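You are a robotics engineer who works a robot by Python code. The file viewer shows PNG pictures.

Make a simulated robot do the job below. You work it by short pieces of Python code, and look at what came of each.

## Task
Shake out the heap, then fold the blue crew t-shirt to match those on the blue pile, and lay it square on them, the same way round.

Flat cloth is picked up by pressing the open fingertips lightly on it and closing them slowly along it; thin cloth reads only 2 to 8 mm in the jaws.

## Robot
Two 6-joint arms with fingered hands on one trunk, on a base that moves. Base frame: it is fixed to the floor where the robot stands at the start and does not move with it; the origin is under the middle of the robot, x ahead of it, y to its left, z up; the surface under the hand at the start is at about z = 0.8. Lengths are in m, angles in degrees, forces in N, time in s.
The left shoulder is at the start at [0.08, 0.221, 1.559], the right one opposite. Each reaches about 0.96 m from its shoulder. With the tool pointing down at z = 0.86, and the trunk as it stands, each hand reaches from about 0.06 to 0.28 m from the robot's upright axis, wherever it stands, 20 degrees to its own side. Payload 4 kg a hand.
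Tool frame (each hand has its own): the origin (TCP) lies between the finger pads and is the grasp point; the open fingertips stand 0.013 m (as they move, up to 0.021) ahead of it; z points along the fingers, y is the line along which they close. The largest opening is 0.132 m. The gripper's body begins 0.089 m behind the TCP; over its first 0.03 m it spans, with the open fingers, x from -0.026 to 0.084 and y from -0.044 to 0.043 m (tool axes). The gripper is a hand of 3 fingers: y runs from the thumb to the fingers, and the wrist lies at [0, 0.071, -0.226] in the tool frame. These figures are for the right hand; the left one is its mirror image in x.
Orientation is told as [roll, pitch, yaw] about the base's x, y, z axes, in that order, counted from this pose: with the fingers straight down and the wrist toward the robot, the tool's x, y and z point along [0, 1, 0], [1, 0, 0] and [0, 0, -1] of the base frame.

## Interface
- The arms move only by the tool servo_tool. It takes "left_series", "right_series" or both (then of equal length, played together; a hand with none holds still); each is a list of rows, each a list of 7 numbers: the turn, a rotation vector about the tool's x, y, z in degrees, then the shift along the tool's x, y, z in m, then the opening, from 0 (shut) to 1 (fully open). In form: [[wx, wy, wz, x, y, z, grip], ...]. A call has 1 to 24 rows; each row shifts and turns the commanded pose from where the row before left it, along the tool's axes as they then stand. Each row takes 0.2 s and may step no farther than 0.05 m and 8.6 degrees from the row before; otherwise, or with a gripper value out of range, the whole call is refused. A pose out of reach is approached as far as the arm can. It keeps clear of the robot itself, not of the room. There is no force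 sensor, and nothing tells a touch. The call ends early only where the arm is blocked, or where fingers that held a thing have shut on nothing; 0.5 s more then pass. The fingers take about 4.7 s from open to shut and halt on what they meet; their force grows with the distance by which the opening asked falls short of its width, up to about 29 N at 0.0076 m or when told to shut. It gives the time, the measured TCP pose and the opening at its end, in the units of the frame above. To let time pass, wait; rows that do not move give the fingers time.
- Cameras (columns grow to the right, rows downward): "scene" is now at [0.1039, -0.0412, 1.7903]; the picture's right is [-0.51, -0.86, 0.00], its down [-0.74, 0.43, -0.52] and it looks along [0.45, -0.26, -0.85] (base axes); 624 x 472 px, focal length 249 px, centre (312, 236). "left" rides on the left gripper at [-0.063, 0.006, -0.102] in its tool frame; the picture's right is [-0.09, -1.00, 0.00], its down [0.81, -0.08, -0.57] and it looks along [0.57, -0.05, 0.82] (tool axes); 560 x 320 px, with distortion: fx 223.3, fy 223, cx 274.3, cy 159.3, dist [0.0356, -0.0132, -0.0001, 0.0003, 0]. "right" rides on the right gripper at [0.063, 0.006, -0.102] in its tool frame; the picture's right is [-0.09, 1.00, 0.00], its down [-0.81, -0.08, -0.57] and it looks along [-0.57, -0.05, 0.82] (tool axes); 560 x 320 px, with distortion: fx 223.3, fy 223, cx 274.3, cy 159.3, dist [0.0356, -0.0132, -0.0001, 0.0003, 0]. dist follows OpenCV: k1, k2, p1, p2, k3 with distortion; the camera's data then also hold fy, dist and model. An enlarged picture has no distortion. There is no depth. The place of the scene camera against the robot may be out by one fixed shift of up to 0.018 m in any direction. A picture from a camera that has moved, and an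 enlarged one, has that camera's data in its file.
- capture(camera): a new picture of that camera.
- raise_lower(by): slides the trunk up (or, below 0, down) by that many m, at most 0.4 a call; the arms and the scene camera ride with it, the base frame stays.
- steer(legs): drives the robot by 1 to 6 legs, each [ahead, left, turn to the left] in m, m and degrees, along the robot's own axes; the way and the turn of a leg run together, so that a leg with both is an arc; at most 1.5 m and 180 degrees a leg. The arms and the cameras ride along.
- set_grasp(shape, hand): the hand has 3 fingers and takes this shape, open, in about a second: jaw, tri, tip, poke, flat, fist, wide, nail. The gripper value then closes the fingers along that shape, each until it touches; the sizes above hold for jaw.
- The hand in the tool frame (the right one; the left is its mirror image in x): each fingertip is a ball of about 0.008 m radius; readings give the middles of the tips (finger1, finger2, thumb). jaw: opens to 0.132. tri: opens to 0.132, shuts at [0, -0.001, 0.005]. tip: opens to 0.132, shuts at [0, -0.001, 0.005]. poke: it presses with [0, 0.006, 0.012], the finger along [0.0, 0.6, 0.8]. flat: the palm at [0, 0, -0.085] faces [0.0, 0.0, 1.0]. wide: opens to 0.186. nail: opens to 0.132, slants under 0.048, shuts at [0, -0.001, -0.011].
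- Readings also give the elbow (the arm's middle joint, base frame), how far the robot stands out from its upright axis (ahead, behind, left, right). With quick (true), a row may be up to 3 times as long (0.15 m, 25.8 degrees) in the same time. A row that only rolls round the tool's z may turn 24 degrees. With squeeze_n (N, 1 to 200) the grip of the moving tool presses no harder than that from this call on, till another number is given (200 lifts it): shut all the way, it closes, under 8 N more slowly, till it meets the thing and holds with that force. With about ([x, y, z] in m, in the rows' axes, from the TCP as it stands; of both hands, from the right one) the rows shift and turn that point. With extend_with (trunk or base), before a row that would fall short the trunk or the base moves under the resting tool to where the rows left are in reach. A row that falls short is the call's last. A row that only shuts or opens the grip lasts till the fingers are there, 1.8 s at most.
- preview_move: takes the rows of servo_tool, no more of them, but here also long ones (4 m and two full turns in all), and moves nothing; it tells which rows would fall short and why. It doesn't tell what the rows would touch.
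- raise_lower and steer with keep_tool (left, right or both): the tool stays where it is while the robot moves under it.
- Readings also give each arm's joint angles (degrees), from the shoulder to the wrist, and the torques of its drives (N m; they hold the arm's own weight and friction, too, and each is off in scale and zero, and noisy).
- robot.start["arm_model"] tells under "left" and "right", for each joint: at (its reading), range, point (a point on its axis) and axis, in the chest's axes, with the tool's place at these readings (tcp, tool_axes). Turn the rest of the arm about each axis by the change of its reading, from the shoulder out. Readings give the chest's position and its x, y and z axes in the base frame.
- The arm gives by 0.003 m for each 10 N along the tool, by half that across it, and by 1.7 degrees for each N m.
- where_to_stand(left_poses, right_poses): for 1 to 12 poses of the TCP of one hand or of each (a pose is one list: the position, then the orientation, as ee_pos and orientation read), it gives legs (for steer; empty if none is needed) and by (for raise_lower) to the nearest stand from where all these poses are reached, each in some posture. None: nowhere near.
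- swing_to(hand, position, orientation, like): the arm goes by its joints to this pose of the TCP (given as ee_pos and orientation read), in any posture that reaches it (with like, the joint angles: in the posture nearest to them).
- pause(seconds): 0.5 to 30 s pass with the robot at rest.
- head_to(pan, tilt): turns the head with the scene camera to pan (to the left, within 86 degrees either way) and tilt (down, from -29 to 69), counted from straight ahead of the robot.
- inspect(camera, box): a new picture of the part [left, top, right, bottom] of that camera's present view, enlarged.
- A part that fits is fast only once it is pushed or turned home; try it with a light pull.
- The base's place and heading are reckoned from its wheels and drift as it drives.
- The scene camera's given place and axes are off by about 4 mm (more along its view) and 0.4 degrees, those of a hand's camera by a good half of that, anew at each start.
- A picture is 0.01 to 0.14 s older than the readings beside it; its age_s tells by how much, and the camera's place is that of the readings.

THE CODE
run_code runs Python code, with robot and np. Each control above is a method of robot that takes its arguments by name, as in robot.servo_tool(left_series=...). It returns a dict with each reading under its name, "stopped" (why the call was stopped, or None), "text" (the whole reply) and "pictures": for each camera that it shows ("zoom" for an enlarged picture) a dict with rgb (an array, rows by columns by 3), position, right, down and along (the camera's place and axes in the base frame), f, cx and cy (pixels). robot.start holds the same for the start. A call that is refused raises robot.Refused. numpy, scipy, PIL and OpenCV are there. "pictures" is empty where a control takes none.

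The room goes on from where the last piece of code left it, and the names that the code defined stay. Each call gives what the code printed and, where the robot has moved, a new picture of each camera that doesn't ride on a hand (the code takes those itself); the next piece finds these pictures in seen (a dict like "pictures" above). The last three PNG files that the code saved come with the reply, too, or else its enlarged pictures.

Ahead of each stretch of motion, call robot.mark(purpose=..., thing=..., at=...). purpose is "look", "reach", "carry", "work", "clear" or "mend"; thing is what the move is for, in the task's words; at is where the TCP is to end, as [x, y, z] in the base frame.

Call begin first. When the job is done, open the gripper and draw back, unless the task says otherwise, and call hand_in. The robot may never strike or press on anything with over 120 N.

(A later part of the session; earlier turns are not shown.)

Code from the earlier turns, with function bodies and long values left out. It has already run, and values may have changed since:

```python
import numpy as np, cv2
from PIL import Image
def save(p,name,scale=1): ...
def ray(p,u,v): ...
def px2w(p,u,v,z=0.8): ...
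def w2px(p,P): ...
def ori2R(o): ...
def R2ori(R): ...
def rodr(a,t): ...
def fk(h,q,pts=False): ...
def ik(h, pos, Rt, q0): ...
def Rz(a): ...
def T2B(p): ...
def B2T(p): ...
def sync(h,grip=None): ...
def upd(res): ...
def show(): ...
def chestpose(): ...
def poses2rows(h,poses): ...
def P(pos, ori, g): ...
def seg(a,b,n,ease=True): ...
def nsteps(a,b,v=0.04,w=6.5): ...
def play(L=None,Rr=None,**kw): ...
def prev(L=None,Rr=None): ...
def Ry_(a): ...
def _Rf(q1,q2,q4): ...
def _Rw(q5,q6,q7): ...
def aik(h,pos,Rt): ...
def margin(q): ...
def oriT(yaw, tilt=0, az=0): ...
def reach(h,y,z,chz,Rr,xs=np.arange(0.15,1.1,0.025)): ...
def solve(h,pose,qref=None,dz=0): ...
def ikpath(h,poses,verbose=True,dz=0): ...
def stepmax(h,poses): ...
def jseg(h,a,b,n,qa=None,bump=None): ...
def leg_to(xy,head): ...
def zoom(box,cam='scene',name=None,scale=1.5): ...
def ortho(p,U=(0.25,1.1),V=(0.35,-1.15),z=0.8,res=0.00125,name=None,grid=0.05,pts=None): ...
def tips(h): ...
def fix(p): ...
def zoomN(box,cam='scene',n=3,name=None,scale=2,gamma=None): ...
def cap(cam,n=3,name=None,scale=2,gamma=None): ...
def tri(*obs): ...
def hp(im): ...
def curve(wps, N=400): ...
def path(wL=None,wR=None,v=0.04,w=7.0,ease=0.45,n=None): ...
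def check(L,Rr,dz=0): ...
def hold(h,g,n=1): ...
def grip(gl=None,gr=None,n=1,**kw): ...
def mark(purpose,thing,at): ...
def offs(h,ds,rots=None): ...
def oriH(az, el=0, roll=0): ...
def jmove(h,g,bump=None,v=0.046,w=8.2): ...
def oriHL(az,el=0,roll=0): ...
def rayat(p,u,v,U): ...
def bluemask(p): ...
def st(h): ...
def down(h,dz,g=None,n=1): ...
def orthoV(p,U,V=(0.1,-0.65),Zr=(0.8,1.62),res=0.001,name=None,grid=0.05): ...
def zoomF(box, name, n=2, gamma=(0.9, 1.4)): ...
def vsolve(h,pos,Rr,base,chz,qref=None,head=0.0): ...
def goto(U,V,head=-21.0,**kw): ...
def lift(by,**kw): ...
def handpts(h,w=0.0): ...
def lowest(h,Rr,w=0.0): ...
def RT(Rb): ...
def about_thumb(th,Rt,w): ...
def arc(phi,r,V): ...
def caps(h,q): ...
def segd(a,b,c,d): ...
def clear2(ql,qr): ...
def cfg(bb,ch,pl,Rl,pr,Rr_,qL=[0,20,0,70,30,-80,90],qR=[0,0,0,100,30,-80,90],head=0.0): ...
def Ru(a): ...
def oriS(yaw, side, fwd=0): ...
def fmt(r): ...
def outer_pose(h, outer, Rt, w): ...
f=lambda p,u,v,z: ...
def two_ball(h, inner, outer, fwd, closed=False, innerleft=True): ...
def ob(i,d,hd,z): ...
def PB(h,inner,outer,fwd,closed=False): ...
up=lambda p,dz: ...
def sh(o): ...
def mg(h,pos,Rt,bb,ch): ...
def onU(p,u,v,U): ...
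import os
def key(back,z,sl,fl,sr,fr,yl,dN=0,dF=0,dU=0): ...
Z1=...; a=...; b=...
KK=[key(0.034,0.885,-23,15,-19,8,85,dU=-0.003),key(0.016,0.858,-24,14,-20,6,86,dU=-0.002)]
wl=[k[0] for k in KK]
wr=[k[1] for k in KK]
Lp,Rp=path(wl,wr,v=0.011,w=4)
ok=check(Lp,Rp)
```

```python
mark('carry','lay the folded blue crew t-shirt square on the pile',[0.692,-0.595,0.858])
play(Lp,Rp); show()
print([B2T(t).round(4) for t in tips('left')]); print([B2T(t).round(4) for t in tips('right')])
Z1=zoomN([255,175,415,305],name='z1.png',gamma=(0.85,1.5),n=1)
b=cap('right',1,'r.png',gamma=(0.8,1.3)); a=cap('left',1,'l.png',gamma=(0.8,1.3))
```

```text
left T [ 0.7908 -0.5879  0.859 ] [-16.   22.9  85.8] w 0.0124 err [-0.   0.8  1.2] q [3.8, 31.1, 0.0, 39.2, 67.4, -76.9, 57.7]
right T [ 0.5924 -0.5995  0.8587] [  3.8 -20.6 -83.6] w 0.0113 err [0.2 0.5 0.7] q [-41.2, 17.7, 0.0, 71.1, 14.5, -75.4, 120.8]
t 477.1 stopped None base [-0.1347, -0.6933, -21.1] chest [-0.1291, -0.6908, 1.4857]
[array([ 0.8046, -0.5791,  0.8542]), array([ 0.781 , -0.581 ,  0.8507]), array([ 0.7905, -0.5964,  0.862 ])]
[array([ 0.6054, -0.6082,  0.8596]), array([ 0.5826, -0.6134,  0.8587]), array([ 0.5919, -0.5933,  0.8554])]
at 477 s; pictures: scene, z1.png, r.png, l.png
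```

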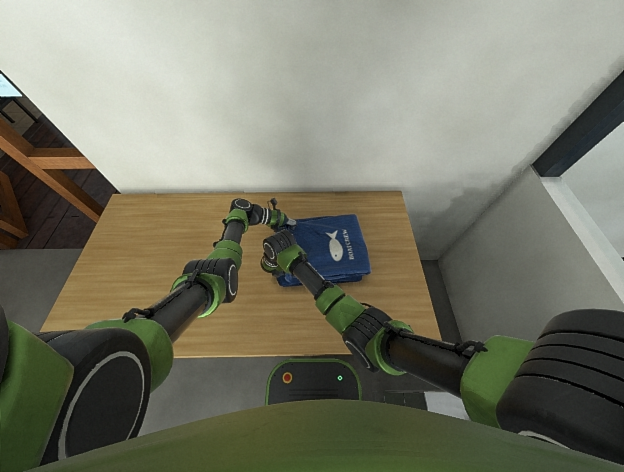

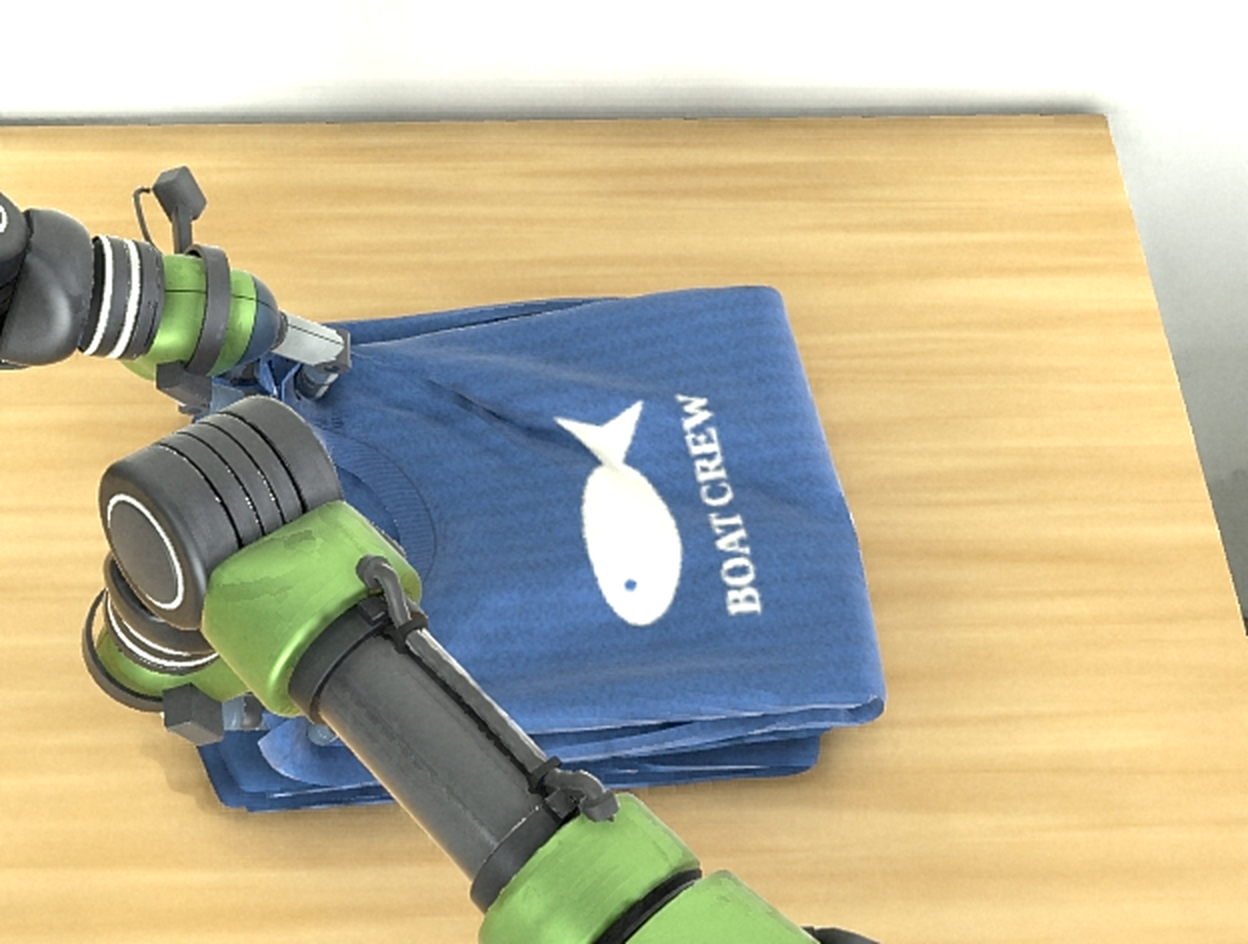

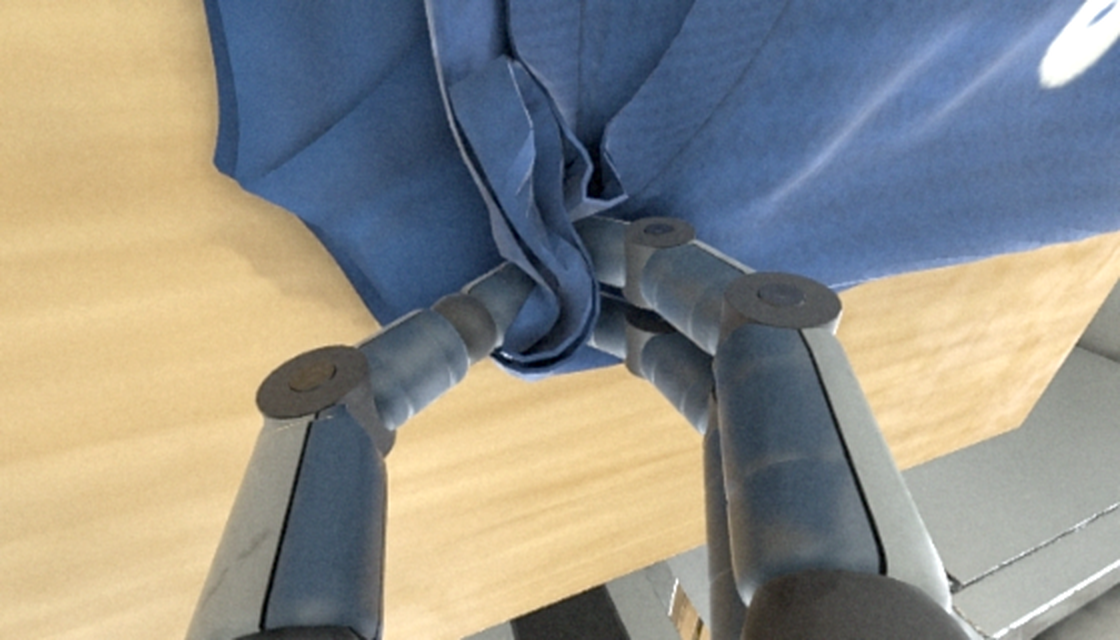

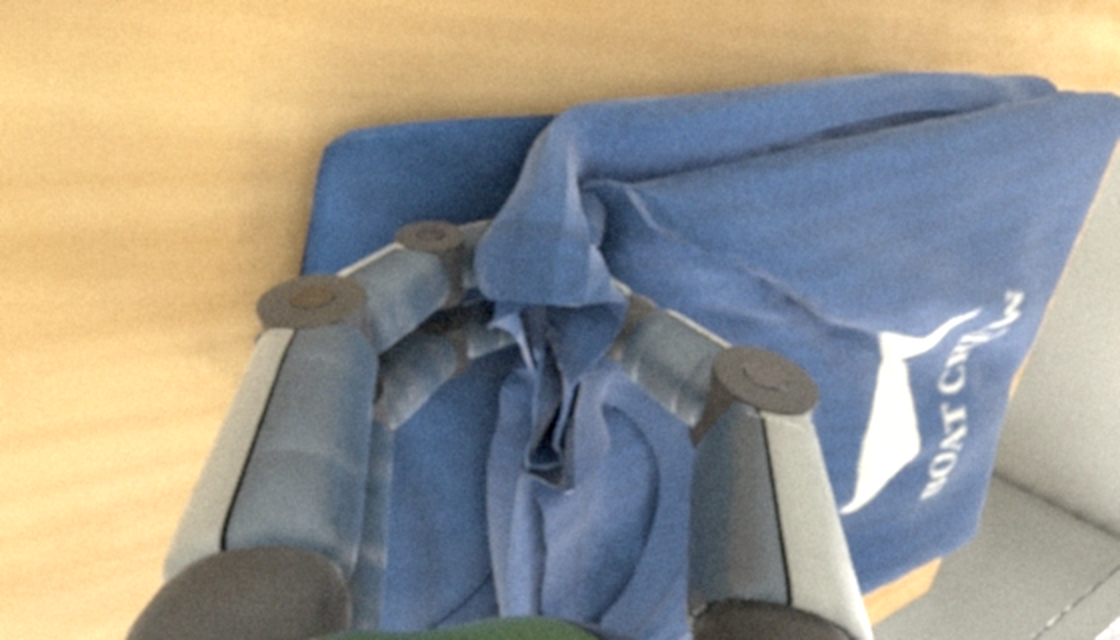

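```python
tl=np.array([B2T(t) for t in tips('left')]); tr=np.array([B2T(t) for t in tips('right')])
upL=np.array([0.7905,-0.5965,0.8605]); upR=np.array([0.5935,-0.6085,0.857])
dL=np.array([0.07,0.998,0]); dR=np.array([-0.10,0.995,0])
Lp=[];Rp=[]; n=13
for k in range(1,n+1):
    s=k/n
    uL=upL+[0,0,0.002*s]; uR=upR+[0,0,0.003*s]
    lL=ob(upL,dL,0.019+0.058*s,0.852-0.006*min(1,2*s)); lR=ob(upR,dR,0.019+0.062*s,0.851-0.007*min(1,2*s))
    Lp.append(PB('left',lL,uL,14-3*s)); Rp.append(PB('right',lR,uR,6-2*s))
ok=check(Lp,Rp); prev(Lp,Rp)
if ok:
    mark('clear','folded blue crew t-shirt',[0.692,-0.563,0.858])
    play(Lp,Rp); show()
    print([B2T(t).round(4) for t in tips('left')]); print([B2T(t).round(4) for t in tips('right')])
    Z1=zoomN([255,175,415,305],name='z1.png',gamma=(0.85,1.5),n=1)
    b=cap('right',2,'r.png',gamma=(0.8,1.3)); a=cap('left',2,'l.png',gamma=(0.8,1.3))
```

```text
left margins [34, 35, 35, 35, 35, 35, 35, 36, 37, 37, 37, 38, 38] maxjump 3.4 end q [  3.  34.   0.  40.  55. -77.  64.]
  n 13 step (np.float64(1.4), np.float64(0.006))
right margins [43, 43, 43, 43, 44, 44, 44, 44, 45, 45, 45, 45, 45] maxjump 3.2 end q [-40.  17.   0.  71.  23. -70. 118.]
  n 13 step (np.float64(4.0), np.float64(0.004))
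every row is in reach
left fingertips at the last pose, as now bent (base frame): [[0.556, -0.798, 0.855], [0.534, -0.791, 0.852], [0.537, -0.811, 0.86]]
right fingertips at the last pose, as now bent (base frame): [[0.356, -0.753, 0.855], [0.332, -0.748, 0.853], [0.349, -0.734, 0.854]]
left T [ 0.7926 -0.5549  0.858 ] [-11.1  12.2  86.2] w 0.0662 err [ 0.8  1.6 -0.5] q [3.4, 32.1, 0.0, 42.7, 54.7, -78.2, 65.9]
right T [ 0.5888 -0.5662  0.8565] [  4.  -11.5 -84. ] w 0.0655 err [0.3 1.6 0. ] q [-40.8, 17.1, 0.0, 71.6, 22.6, -70.1, 118.8]
t 480.3 stopped None base [-0.1346, -0.6932, -21.0] chest [-0.1278, -0.6902, 1.4856]
[array([ 0.8076, -0.5177,  0.8477]), array([ 0.7847, -0.51  ,  0.8397]), array([ 0.7906, -0.5949,  0.8628])]
[array([ 0.605 , -0.6058,  0.8603]), array([ 0.5817, -0.6083,  0.8591]), array([ 0.5854, -0.5254,  0.8438])]
at 481 s; pictures: scene, z1.png, r.png, l.png
```

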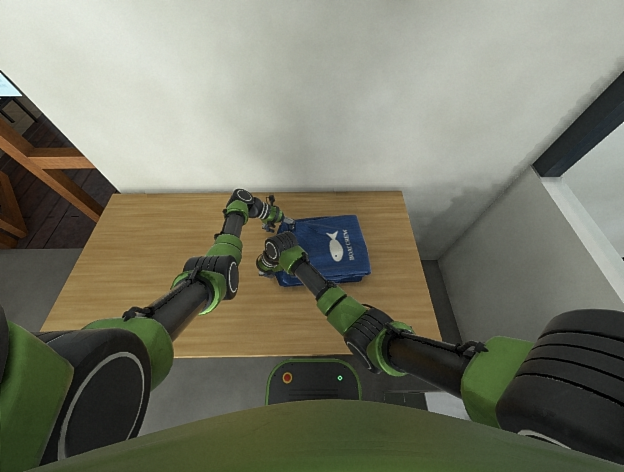

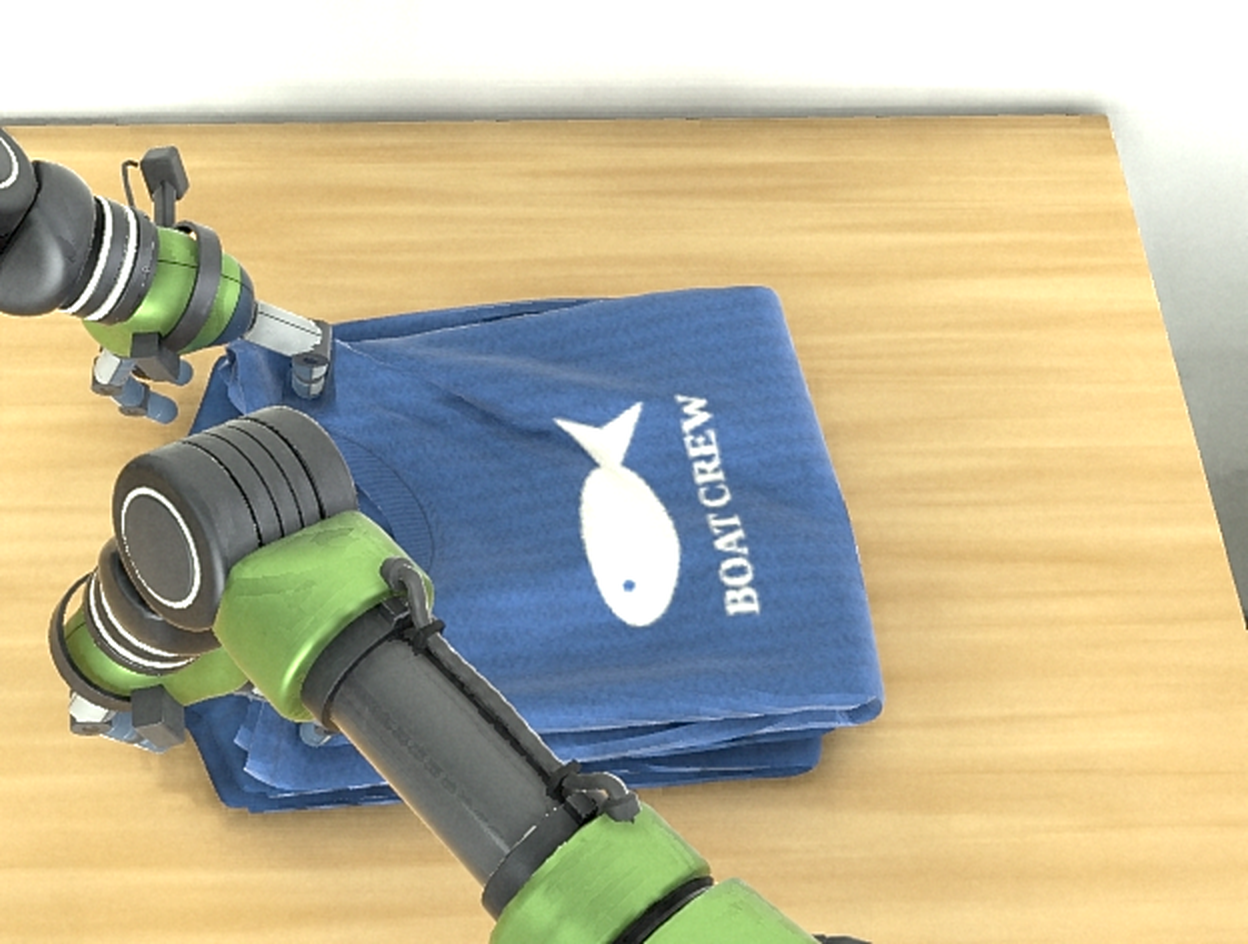

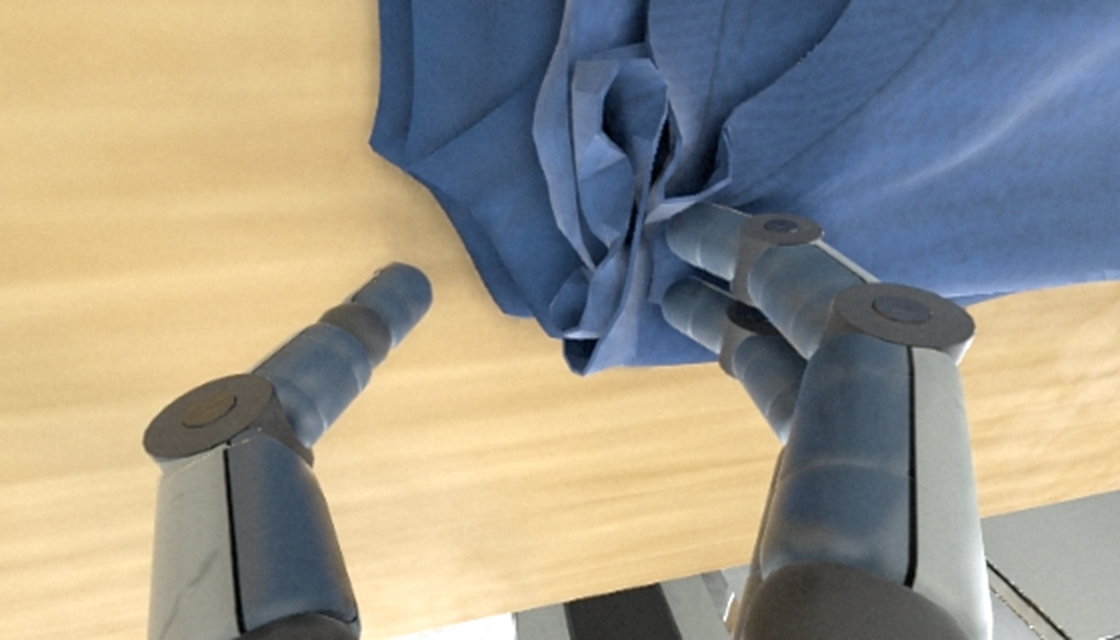

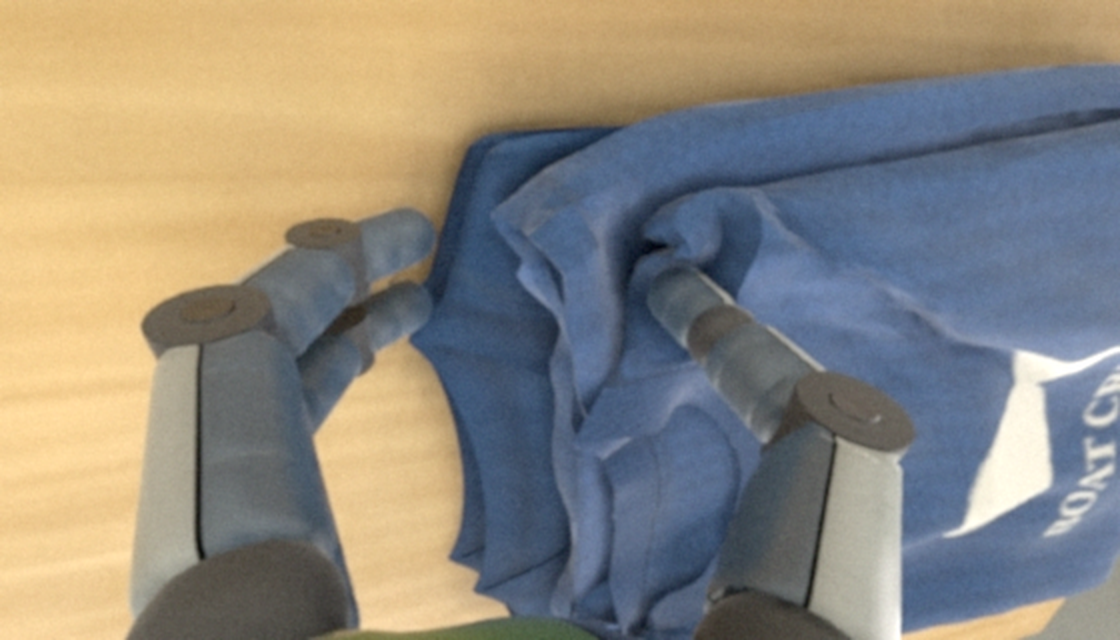

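```python
a2=zoomN([220,60,420,320],cam='left',n=4,name='l.png',gamma=(0.8,1.5)); b2=zoomN([240,0,440,200],cam='right',n=4,name='r.png',gamma=(0.8,1.5))
ims=[]
a=cap('left',4,gamma=(0.8,1.4)); b=cap('right',4,gamma=(0.8,1.4)); Z1=zoomN([260,205,330,295],gamma=(0.8,1.6),n=3)
for k,p in enumerate((Z1,a,b)):
    ortho(p,(0.53,0.88),(-0.49,-0.71),0.848,0.0004,name='t%d.png'%k,grid=0.02); ims.append(np.asarray(Image.open('t%d.png'%k)))
for k in range(3): os.remove('t%d.png'%k)
Image.fromarray(np.hstack(ims)).save('o.png')
```

```text
at 481 s; pictures: l.png, r.png, o.png
```

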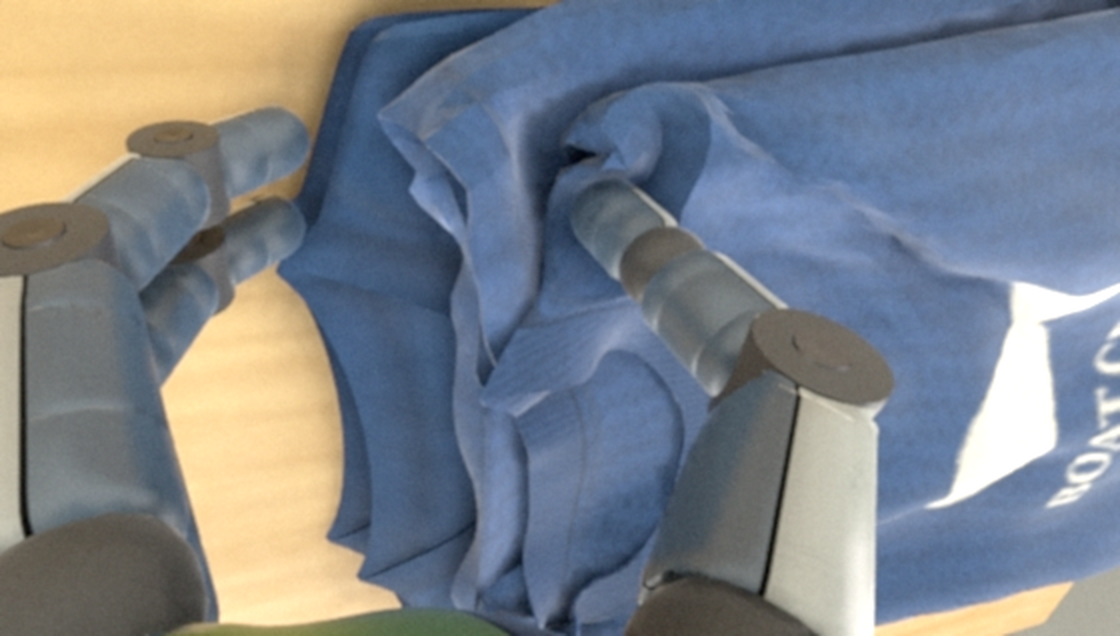

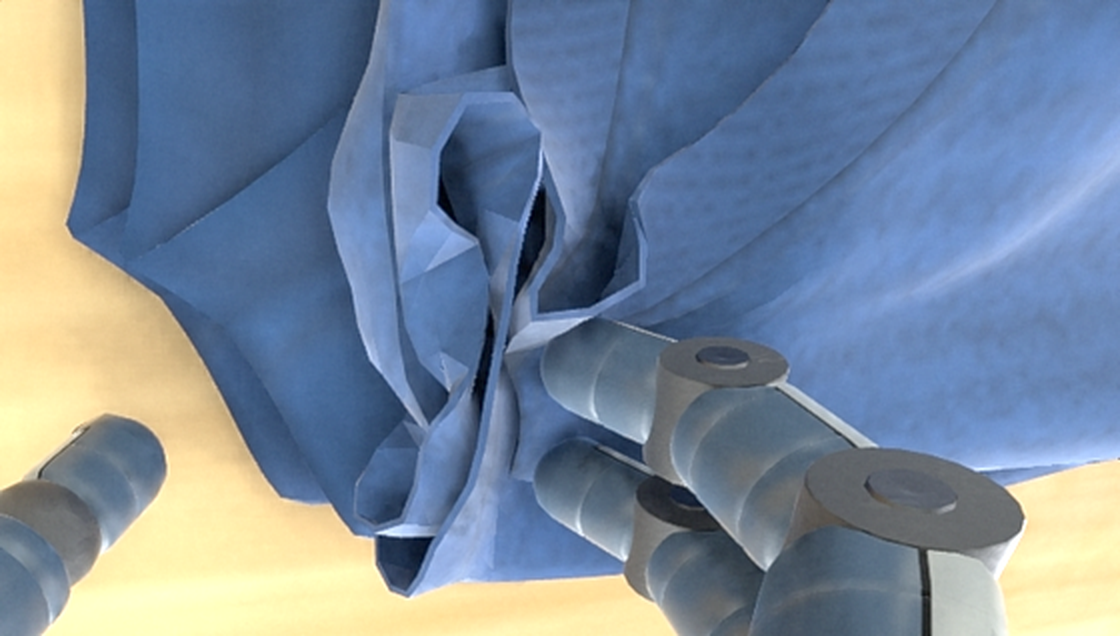

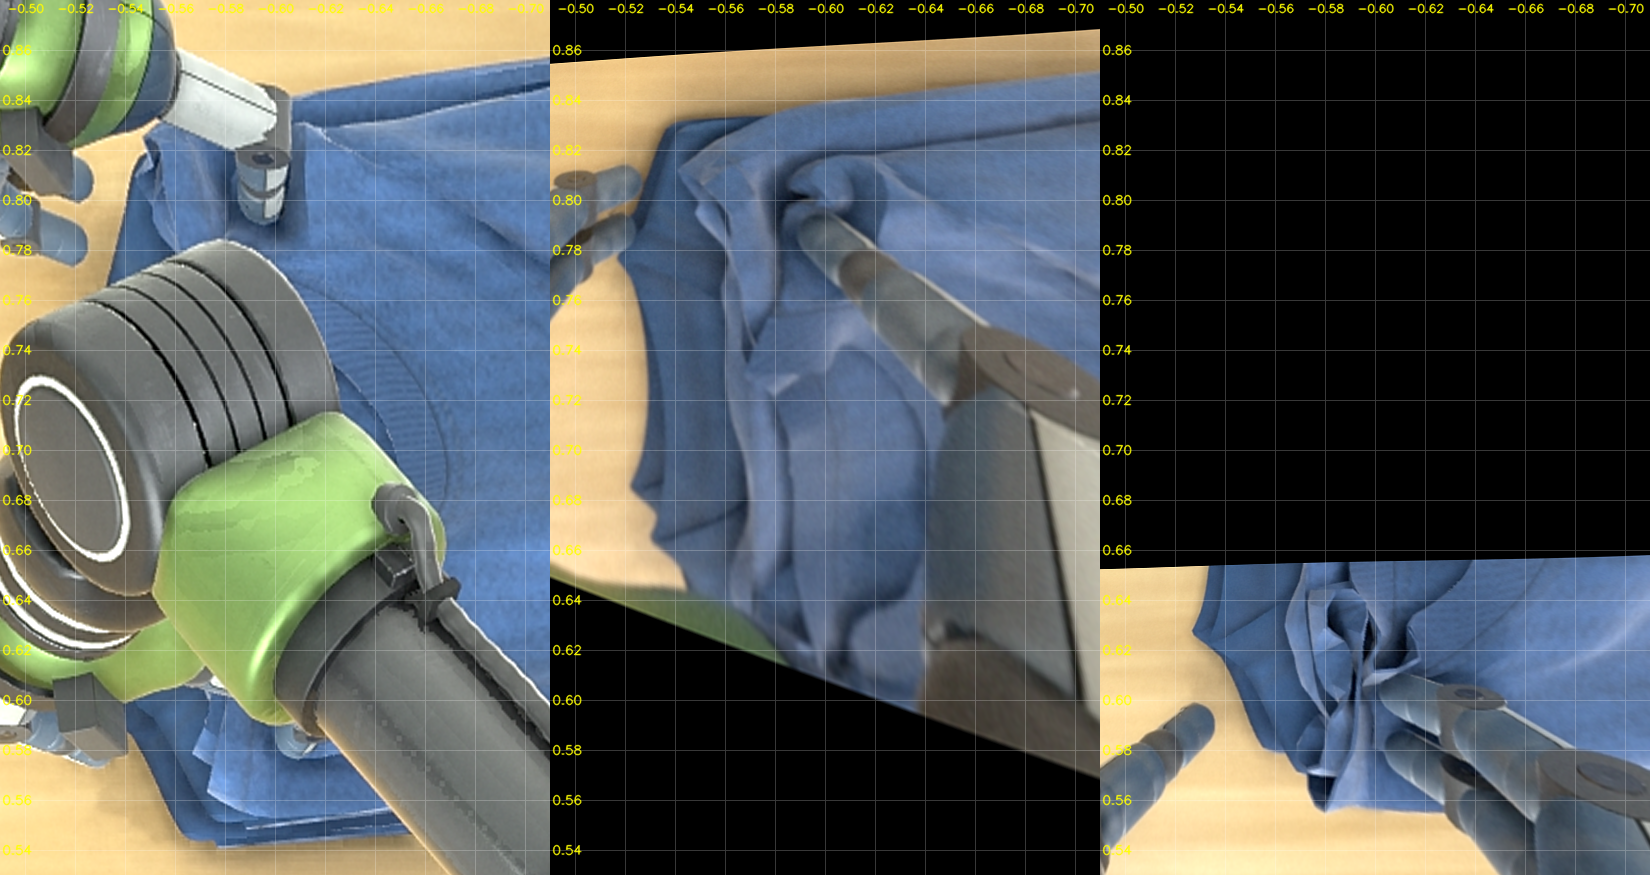

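```python
def RK(rL,rR,dz=0.006):
    return PB('left',ob(np.array(rL),dL,0.078,rL[2]+dz),rL,10),PB('right',ob(np.array(rR),dR,0.08,rR[2]+dz),rR,3)
rL=np.array([0.784,-0.591,0.846]); rR=np.array([0.592,-0.603,0.845])
k0=RK(rL+[0.002,0,0.012],rR+[0,0,0.011],dz=-0.002); k1=RK(rL,rR)
Lp,Rp=path([k0[0],k1[0]],[k0[1],k1[1]],v=0.005,w=3)
ok=check(Lp,Rp); prev(Lp,Rp)
if ok:
    mark('work','draw the collar of the blue crew t-shirt out square with the pile',[0.69,-0.56,0.853])
    play(Lp,Rp); show()
    print([B2T(t).round(4) for t in tips('left')]); print([B2T(t).round(4) for t in tips('right')])
    a2=zoomN([220,60,420,320],cam='left',n=2,name='l.png',gamma=(0.8,1.5)); b2=zoomN([240,0,440,200],cam='right',n=2,name='r.png',gamma=(0.8,1.5))
```

```text
left margins [38, 38, 38, 38, 38, 39, 40, 40] maxjump 2.8 end q [ -3.  30.   0.  50.  38. -75.  76.]
  n 8 step (np.float64(2.6), np.float64(0.004))
right margins [45, 46, 46, 47, 47, 48, 49, 49] maxjump 3.0 end q [-34.  13.   0.  74.  41. -66. 107.]
  n 8 step (np.float64(2.5), np.float64(0.003))
every row is in reach
left fingertips at the last pose, as now bent (base frame): [[0.564, -0.766, 0.854], [0.544, -0.754, 0.85], [0.52, -0.832, 0.846]]
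right fingertips at the last pose, as now bent (base frame): [[0.348, -0.779, 0.845], [0.325, -0.772, 0.843], [0.358, -0.696, 0.851]]
left T [ 0.7872 -0.553   0.8601] [-10.4  -3.3  86.2] w 0.0601 err [ 0.8 -1.4  6.7] q [-2.3, 29.0, 0.0, 52.0, 38.4, -75.9, 76.4]
right T [ 0.5882 -0.5642  0.8602] [  3.1   2.8 -84.3] w 0.0643 err [ 0.2 -0.3  7.7] q [-35.0, 13.3, 0.0, 75.0, 38.4, -67.0, 109.6]
t 483.1 stopped None base [-0.1347, -0.6933, -21.1] chest [-0.1325, -0.6909, 1.4859]
[array([ 0.8023, -0.5145,  0.8602]), array([ 0.7786, -0.514 ,  0.8555]), array([ 0.7859, -0.5914,  0.8533])]
[array([ 0.604 , -0.6035,  0.8535]), array([ 0.5808, -0.6059,  0.8529]), array([ 0.5849, -0.523 ,  0.8579])]
at 483 s; pictures: scene, l.png, r.png
```

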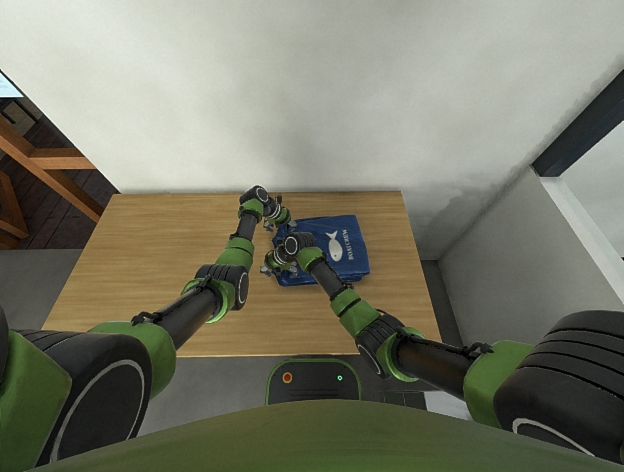

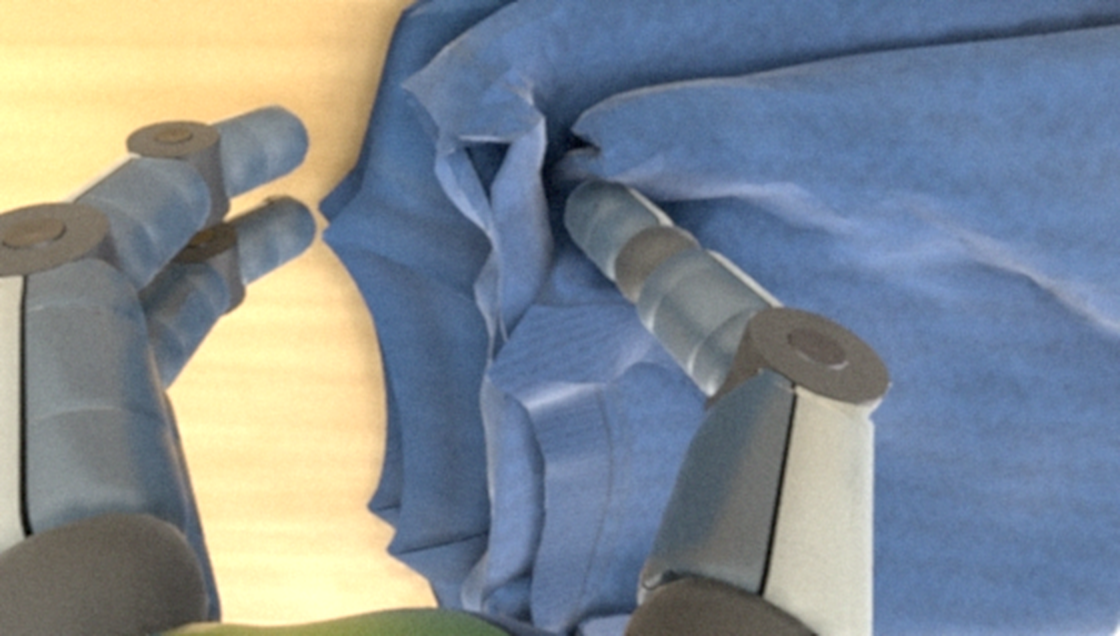

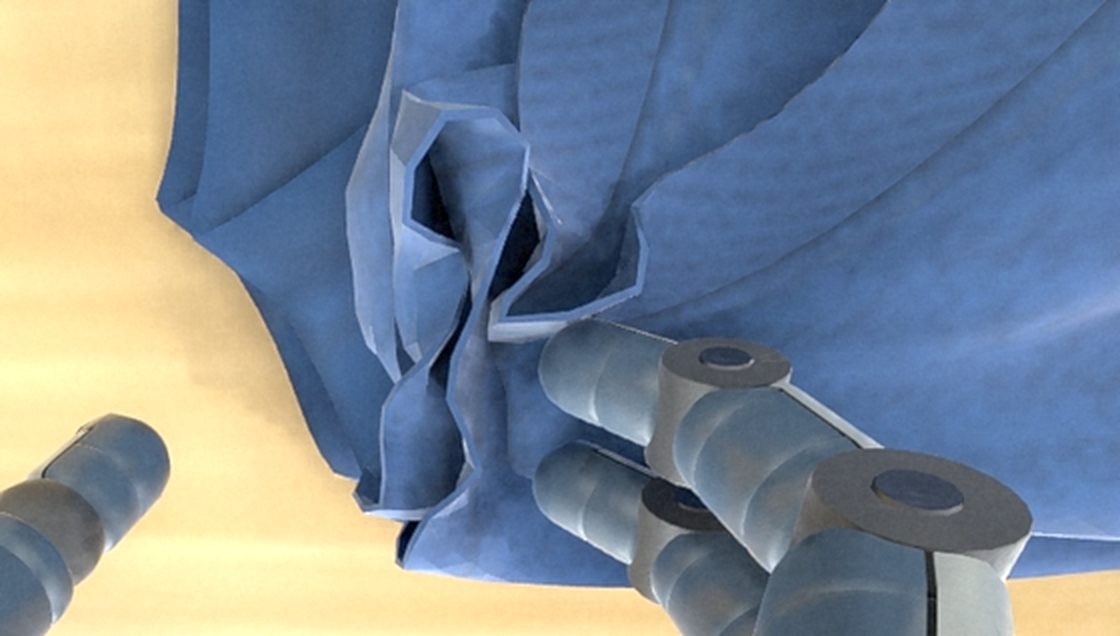

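```python
k0=RK([0.784,-0.591,0.8512],[0.592,-0.603,0.8510]); k1=RK([0.789,-0.567,0.8498],[0.592,-0.579,0.8496])
Lp,Rp=path([k1[0]],[k1[1]],v=0.004,w=3)
Lp=[k0[0]]+[RK([0.784+0.005*s,-0.591+0.024*s,0.8512-0.0014*s],[0.592,-0.603+0.024*s,0.851-0.0014*s])[0] for s in np.linspace(0,1,8)[1:]]
Rp=[k0[1]]+[RK([0.784+0.005*s,-0.591+0.024*s,0.8512-0.0014*s],[0.592,-0.603+0.024*s,0.851-0.0014*s])[1] for s in np.linspace(0,1,8)[1:]]
ok=check(Lp,Rp)
if ok:
    mark('work','draw the collar of the blue crew t-shirt out square with the pile',[0.69,-0.535,0.858])
    play(Lp,Rp); show()
    print([B2T(t).round(4) for t in tips('left')]); print([B2T(t).round(4) for t in tips('right')])
    Z1=zoomN([255,175,415,305],name='z1.png',gamma=(0.85,1.5),n=1)
    a2=zoomN([220,60,420,320],cam='left',n=2,name='l.png',gamma=(0.8,1.5)); b2=zoomN([240,0,440,200],cam='right',n=2,name='r.png',gamma=(0.8,1.5))
```

```text
left margins [40, 40, 40, 40, 40, 40, 39, 39] maxjump 2.5 end q [ -0.  31.   0.  47.  38. -76.  73.]
  n 8 step (np.float64(0.0), np.float64(0.005))
right margins [49, 49, 49, 50, 50, 50, 51, 51] maxjump 2.3 end q [-36.  16.   0.  70.  40. -64. 108.]
  n 8 step (np.float64(0.0), np.float64(0.006))
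left T [ 0.7898 -0.5304  0.8606] [-10.   -3.6  86. ] w 0.061 err [-1.9 -1.8  3.4] q [0.0, 29.6, 0.0, 51.4, 38.1, -77.6, 74.6]
right T [ 0.5887 -0.5421  0.8614] [  3.3   3.4 -84.4] w 0.0635 err [ 0.  -2.3  4.3] q [-37.1, 15.2, 0.0, 72.6, 38.3, -64.9, 110.8]
t 485.3 stopped None base [-0.1347, -0.6933, -21.1] chest [-0.1313, -0.692, 1.4857]
[array([ 0.805 , -0.4919,  0.8608]), array([ 0.7813, -0.4913,  0.8563]), array([ 0.7867, -0.5703,  0.8543])]
[array([ 0.6045, -0.5802,  0.8545]), array([ 0.5801, -0.5819,  0.8537]), array([ 0.5855, -0.5009,  0.8595])]
at 485 s; pictures: scene, z1.png, l.png, r.png
```

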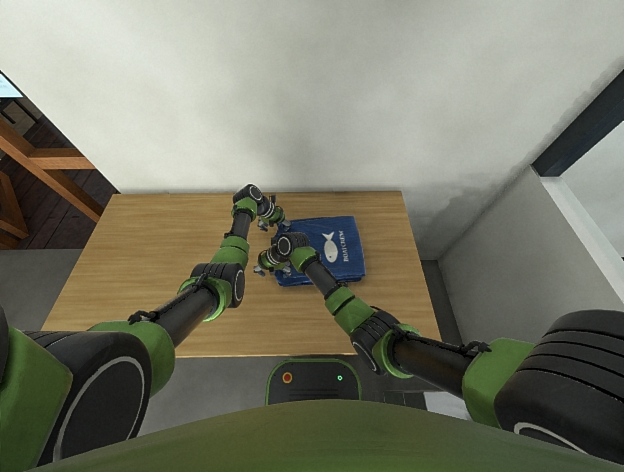

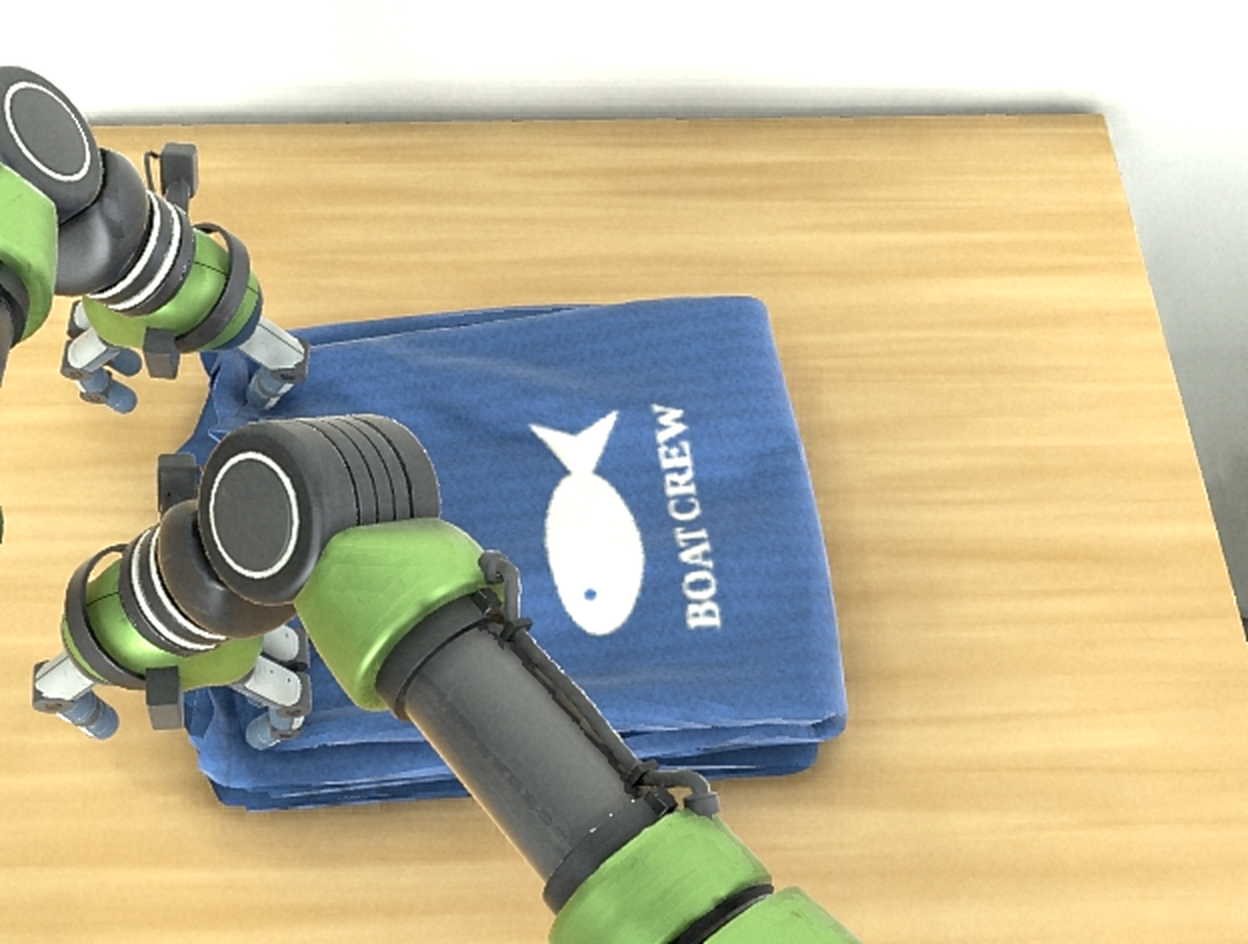

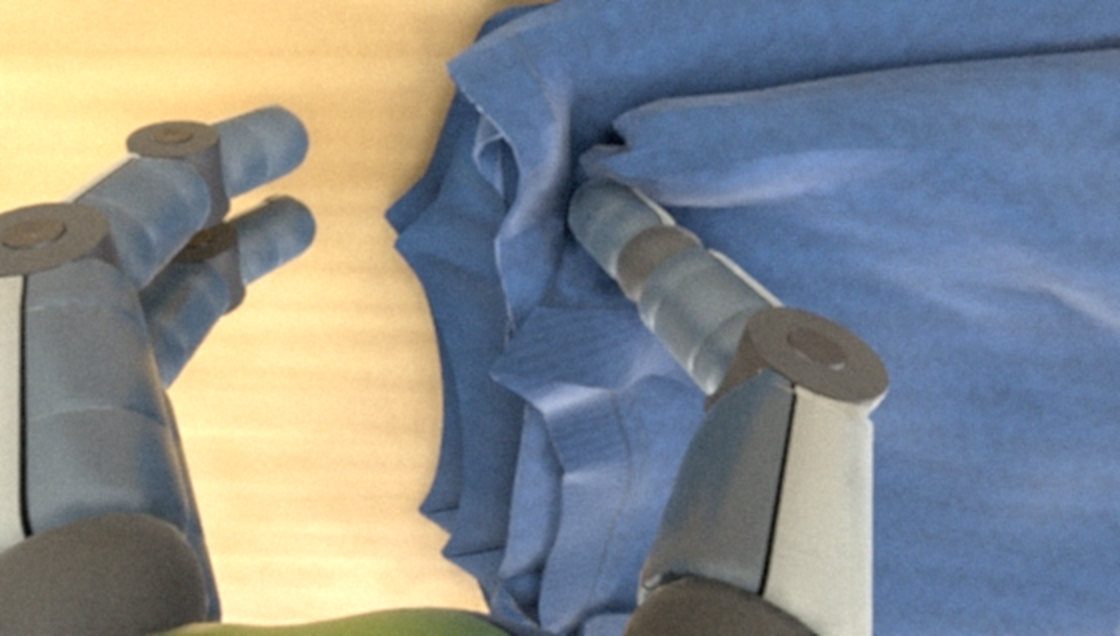

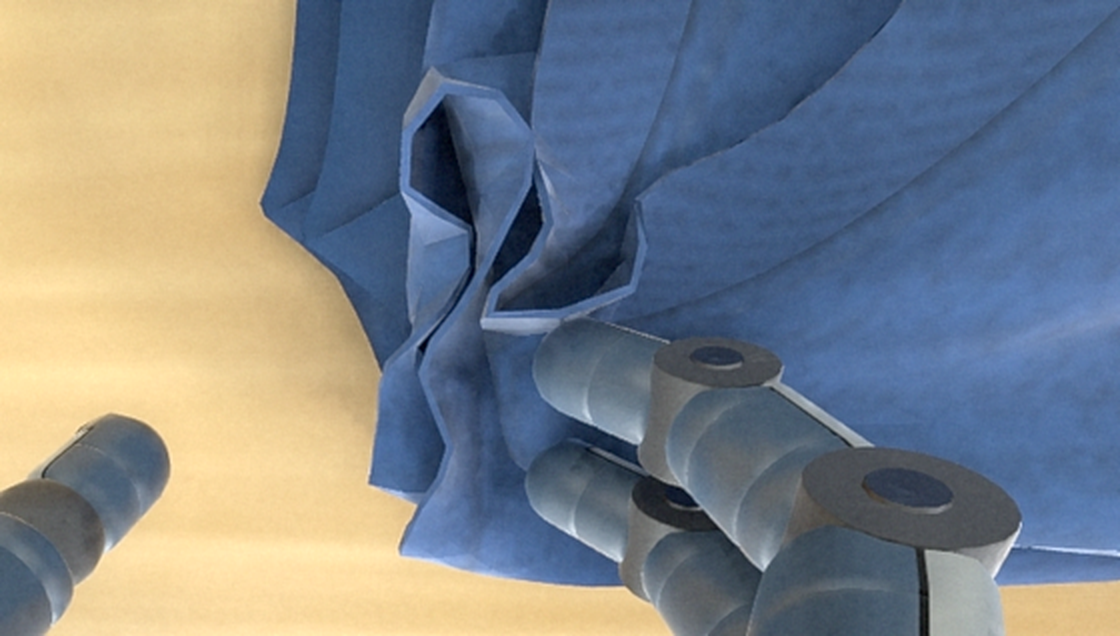

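```python
Z1=zoomN([255,195,385,295],gamma=(0.85,1.5),n=3)
ortho(Z1,(0.50,0.92),(-0.46,-0.94),0.855,0.00045,name='o.png')
ims=[]
a=cap('left',3,gamma=(0.8,1.4)); b=cap('right',3,gamma=(0.8,1.4))
for k,p in enumerate((a,b)):
    ortho(p,(0.53,0.88),(-0.47,-0.71),0.852,0.0004,name='t%d.png'%k,grid=0.02); ims.append(np.asarray(Image.open('t%d.png'%k)))
for k in range(2): os.remove('t%d.png'%k)
Image.fromarray(np.hstack(ims)).save('o2.png')
```

```text
at 485 s; pictures: o.png, o2.png
```

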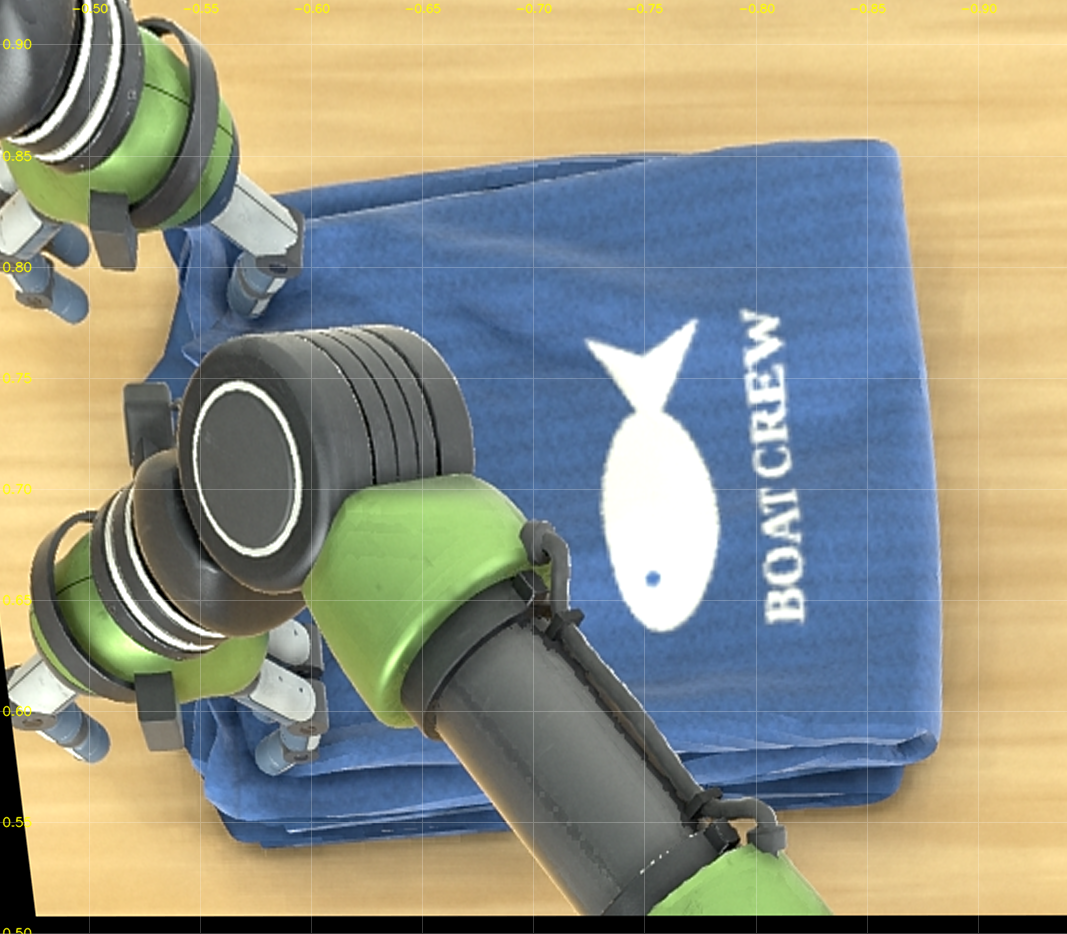

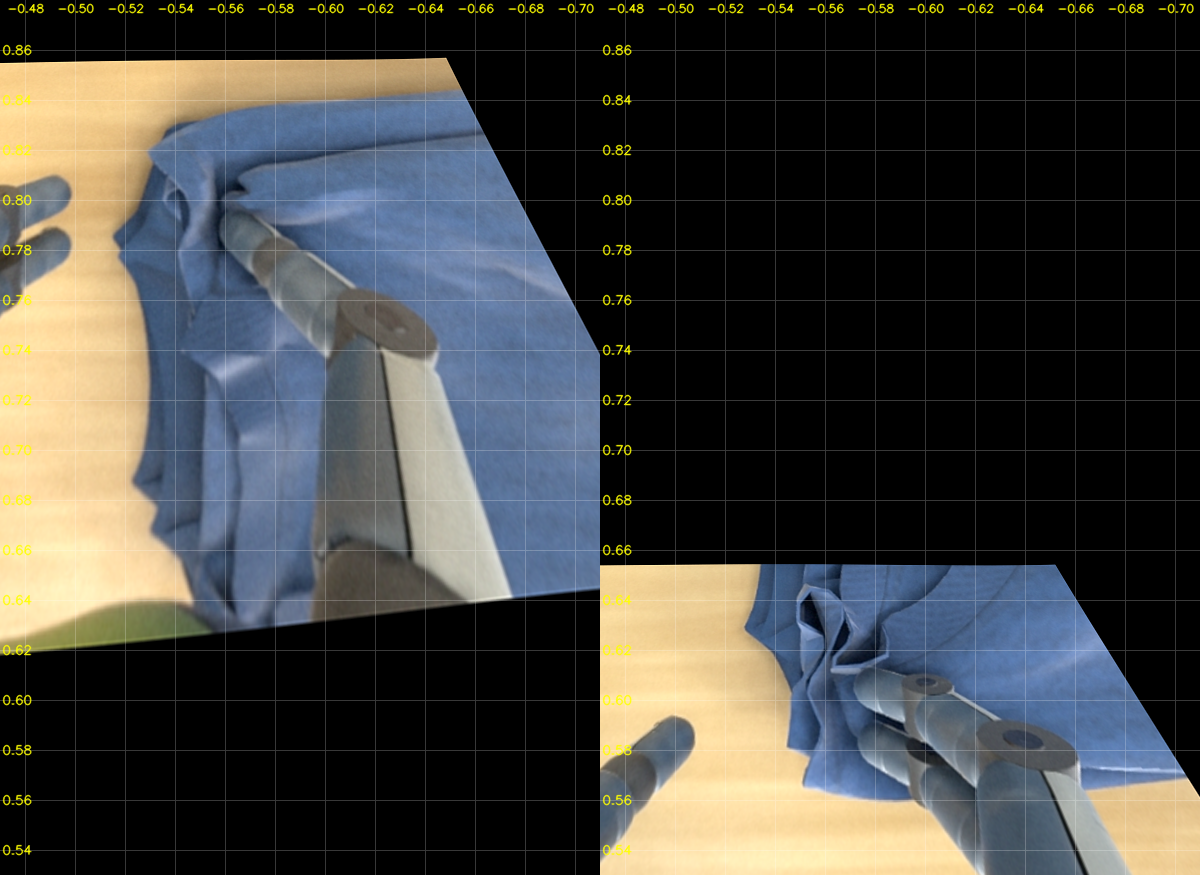

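```python
ks=[RK([0.787,-0.570,0.8568],[0.592,-0.581,0.8568])]+[RK([0.787+0.002*s,-0.570+0.013*s,0.8568],[0.592,-0.581+0.013*s,0.8568]) for s in np.linspace(0,1,5)]
Lp=[k[0] for k in ks]; Rp=[k[1] for k in ks]
ok=check(Lp,Rp)
if ok:
    mark('work','draw the collar of the blue crew t-shirt out square with the pile',[0.69,-0.523,0.864])
    play(Lp,Rp); show()
    print([B2T(t).round(4) for t in tips('left')]); print([B2T(t).round(4) for t in tips('right')])
    Z1=zoomN([255,195,385,295],gamma=(0.85,1.5),n=2)
    ortho(Z1,(0.50,0.92),(-0.46,-0.94),0.855,0.00045,name='o.png')
    a2=zoomN([220,60,420,320],cam='left',n=2,name='l.png',gamma=(0.8,1.5)); b2=zoomN([240,0,440,200],cam='right',n=2,name='r.png',gamma=(0.8,1.5))
```

```text
left margins [38, 38, 38, 38, 37, 37] maxjump 0.6 end q [  1.  31.   0.  50.  38. -78.  74.]
  n 6 step (np.float64(0.0), np.float64(0.008))
right margins [50, 50, 50, 50, 51, 51] maxjump 1.6 end q [-37.  17.   0.  70.  40. -64. 110.]
  n 6 step (np.float64(0.0), np.float64(0.007))
left T [ 0.7907 -0.5174  0.8646] [-9.9 -3.9 86. ] w 0.0617 err [0.  0.6 0.4] q [1.1, 29.2, 0.0, 53.0, 37.6, -79.1, 74.6]
right T [ 0.587  -0.5281  0.8641] [  3.1   4.1 -84.4] w 0.0635 err [-0.4  1.1 -0.2] q [-38.1, 15.9, 0.0, 72.0, 38.8, -64.1, 111.5]
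t 486.9 stopped None base [-0.1347, -0.6933, -21.1] chest [-0.1287, -0.6906, 1.4856]
[array([ 0.8059, -0.4789,  0.865 ]), array([ 0.7822, -0.4783,  0.8605]), array([ 0.7888, -0.5577,  0.8578])]
[array([ 0.6034, -0.5648,  0.8568]), array([ 0.5797, -0.5682,  0.8542]), array([ 0.5838, -0.4868,  0.8627])]
at 487 s; pictures: scene, o.png, l.png, r.png
```

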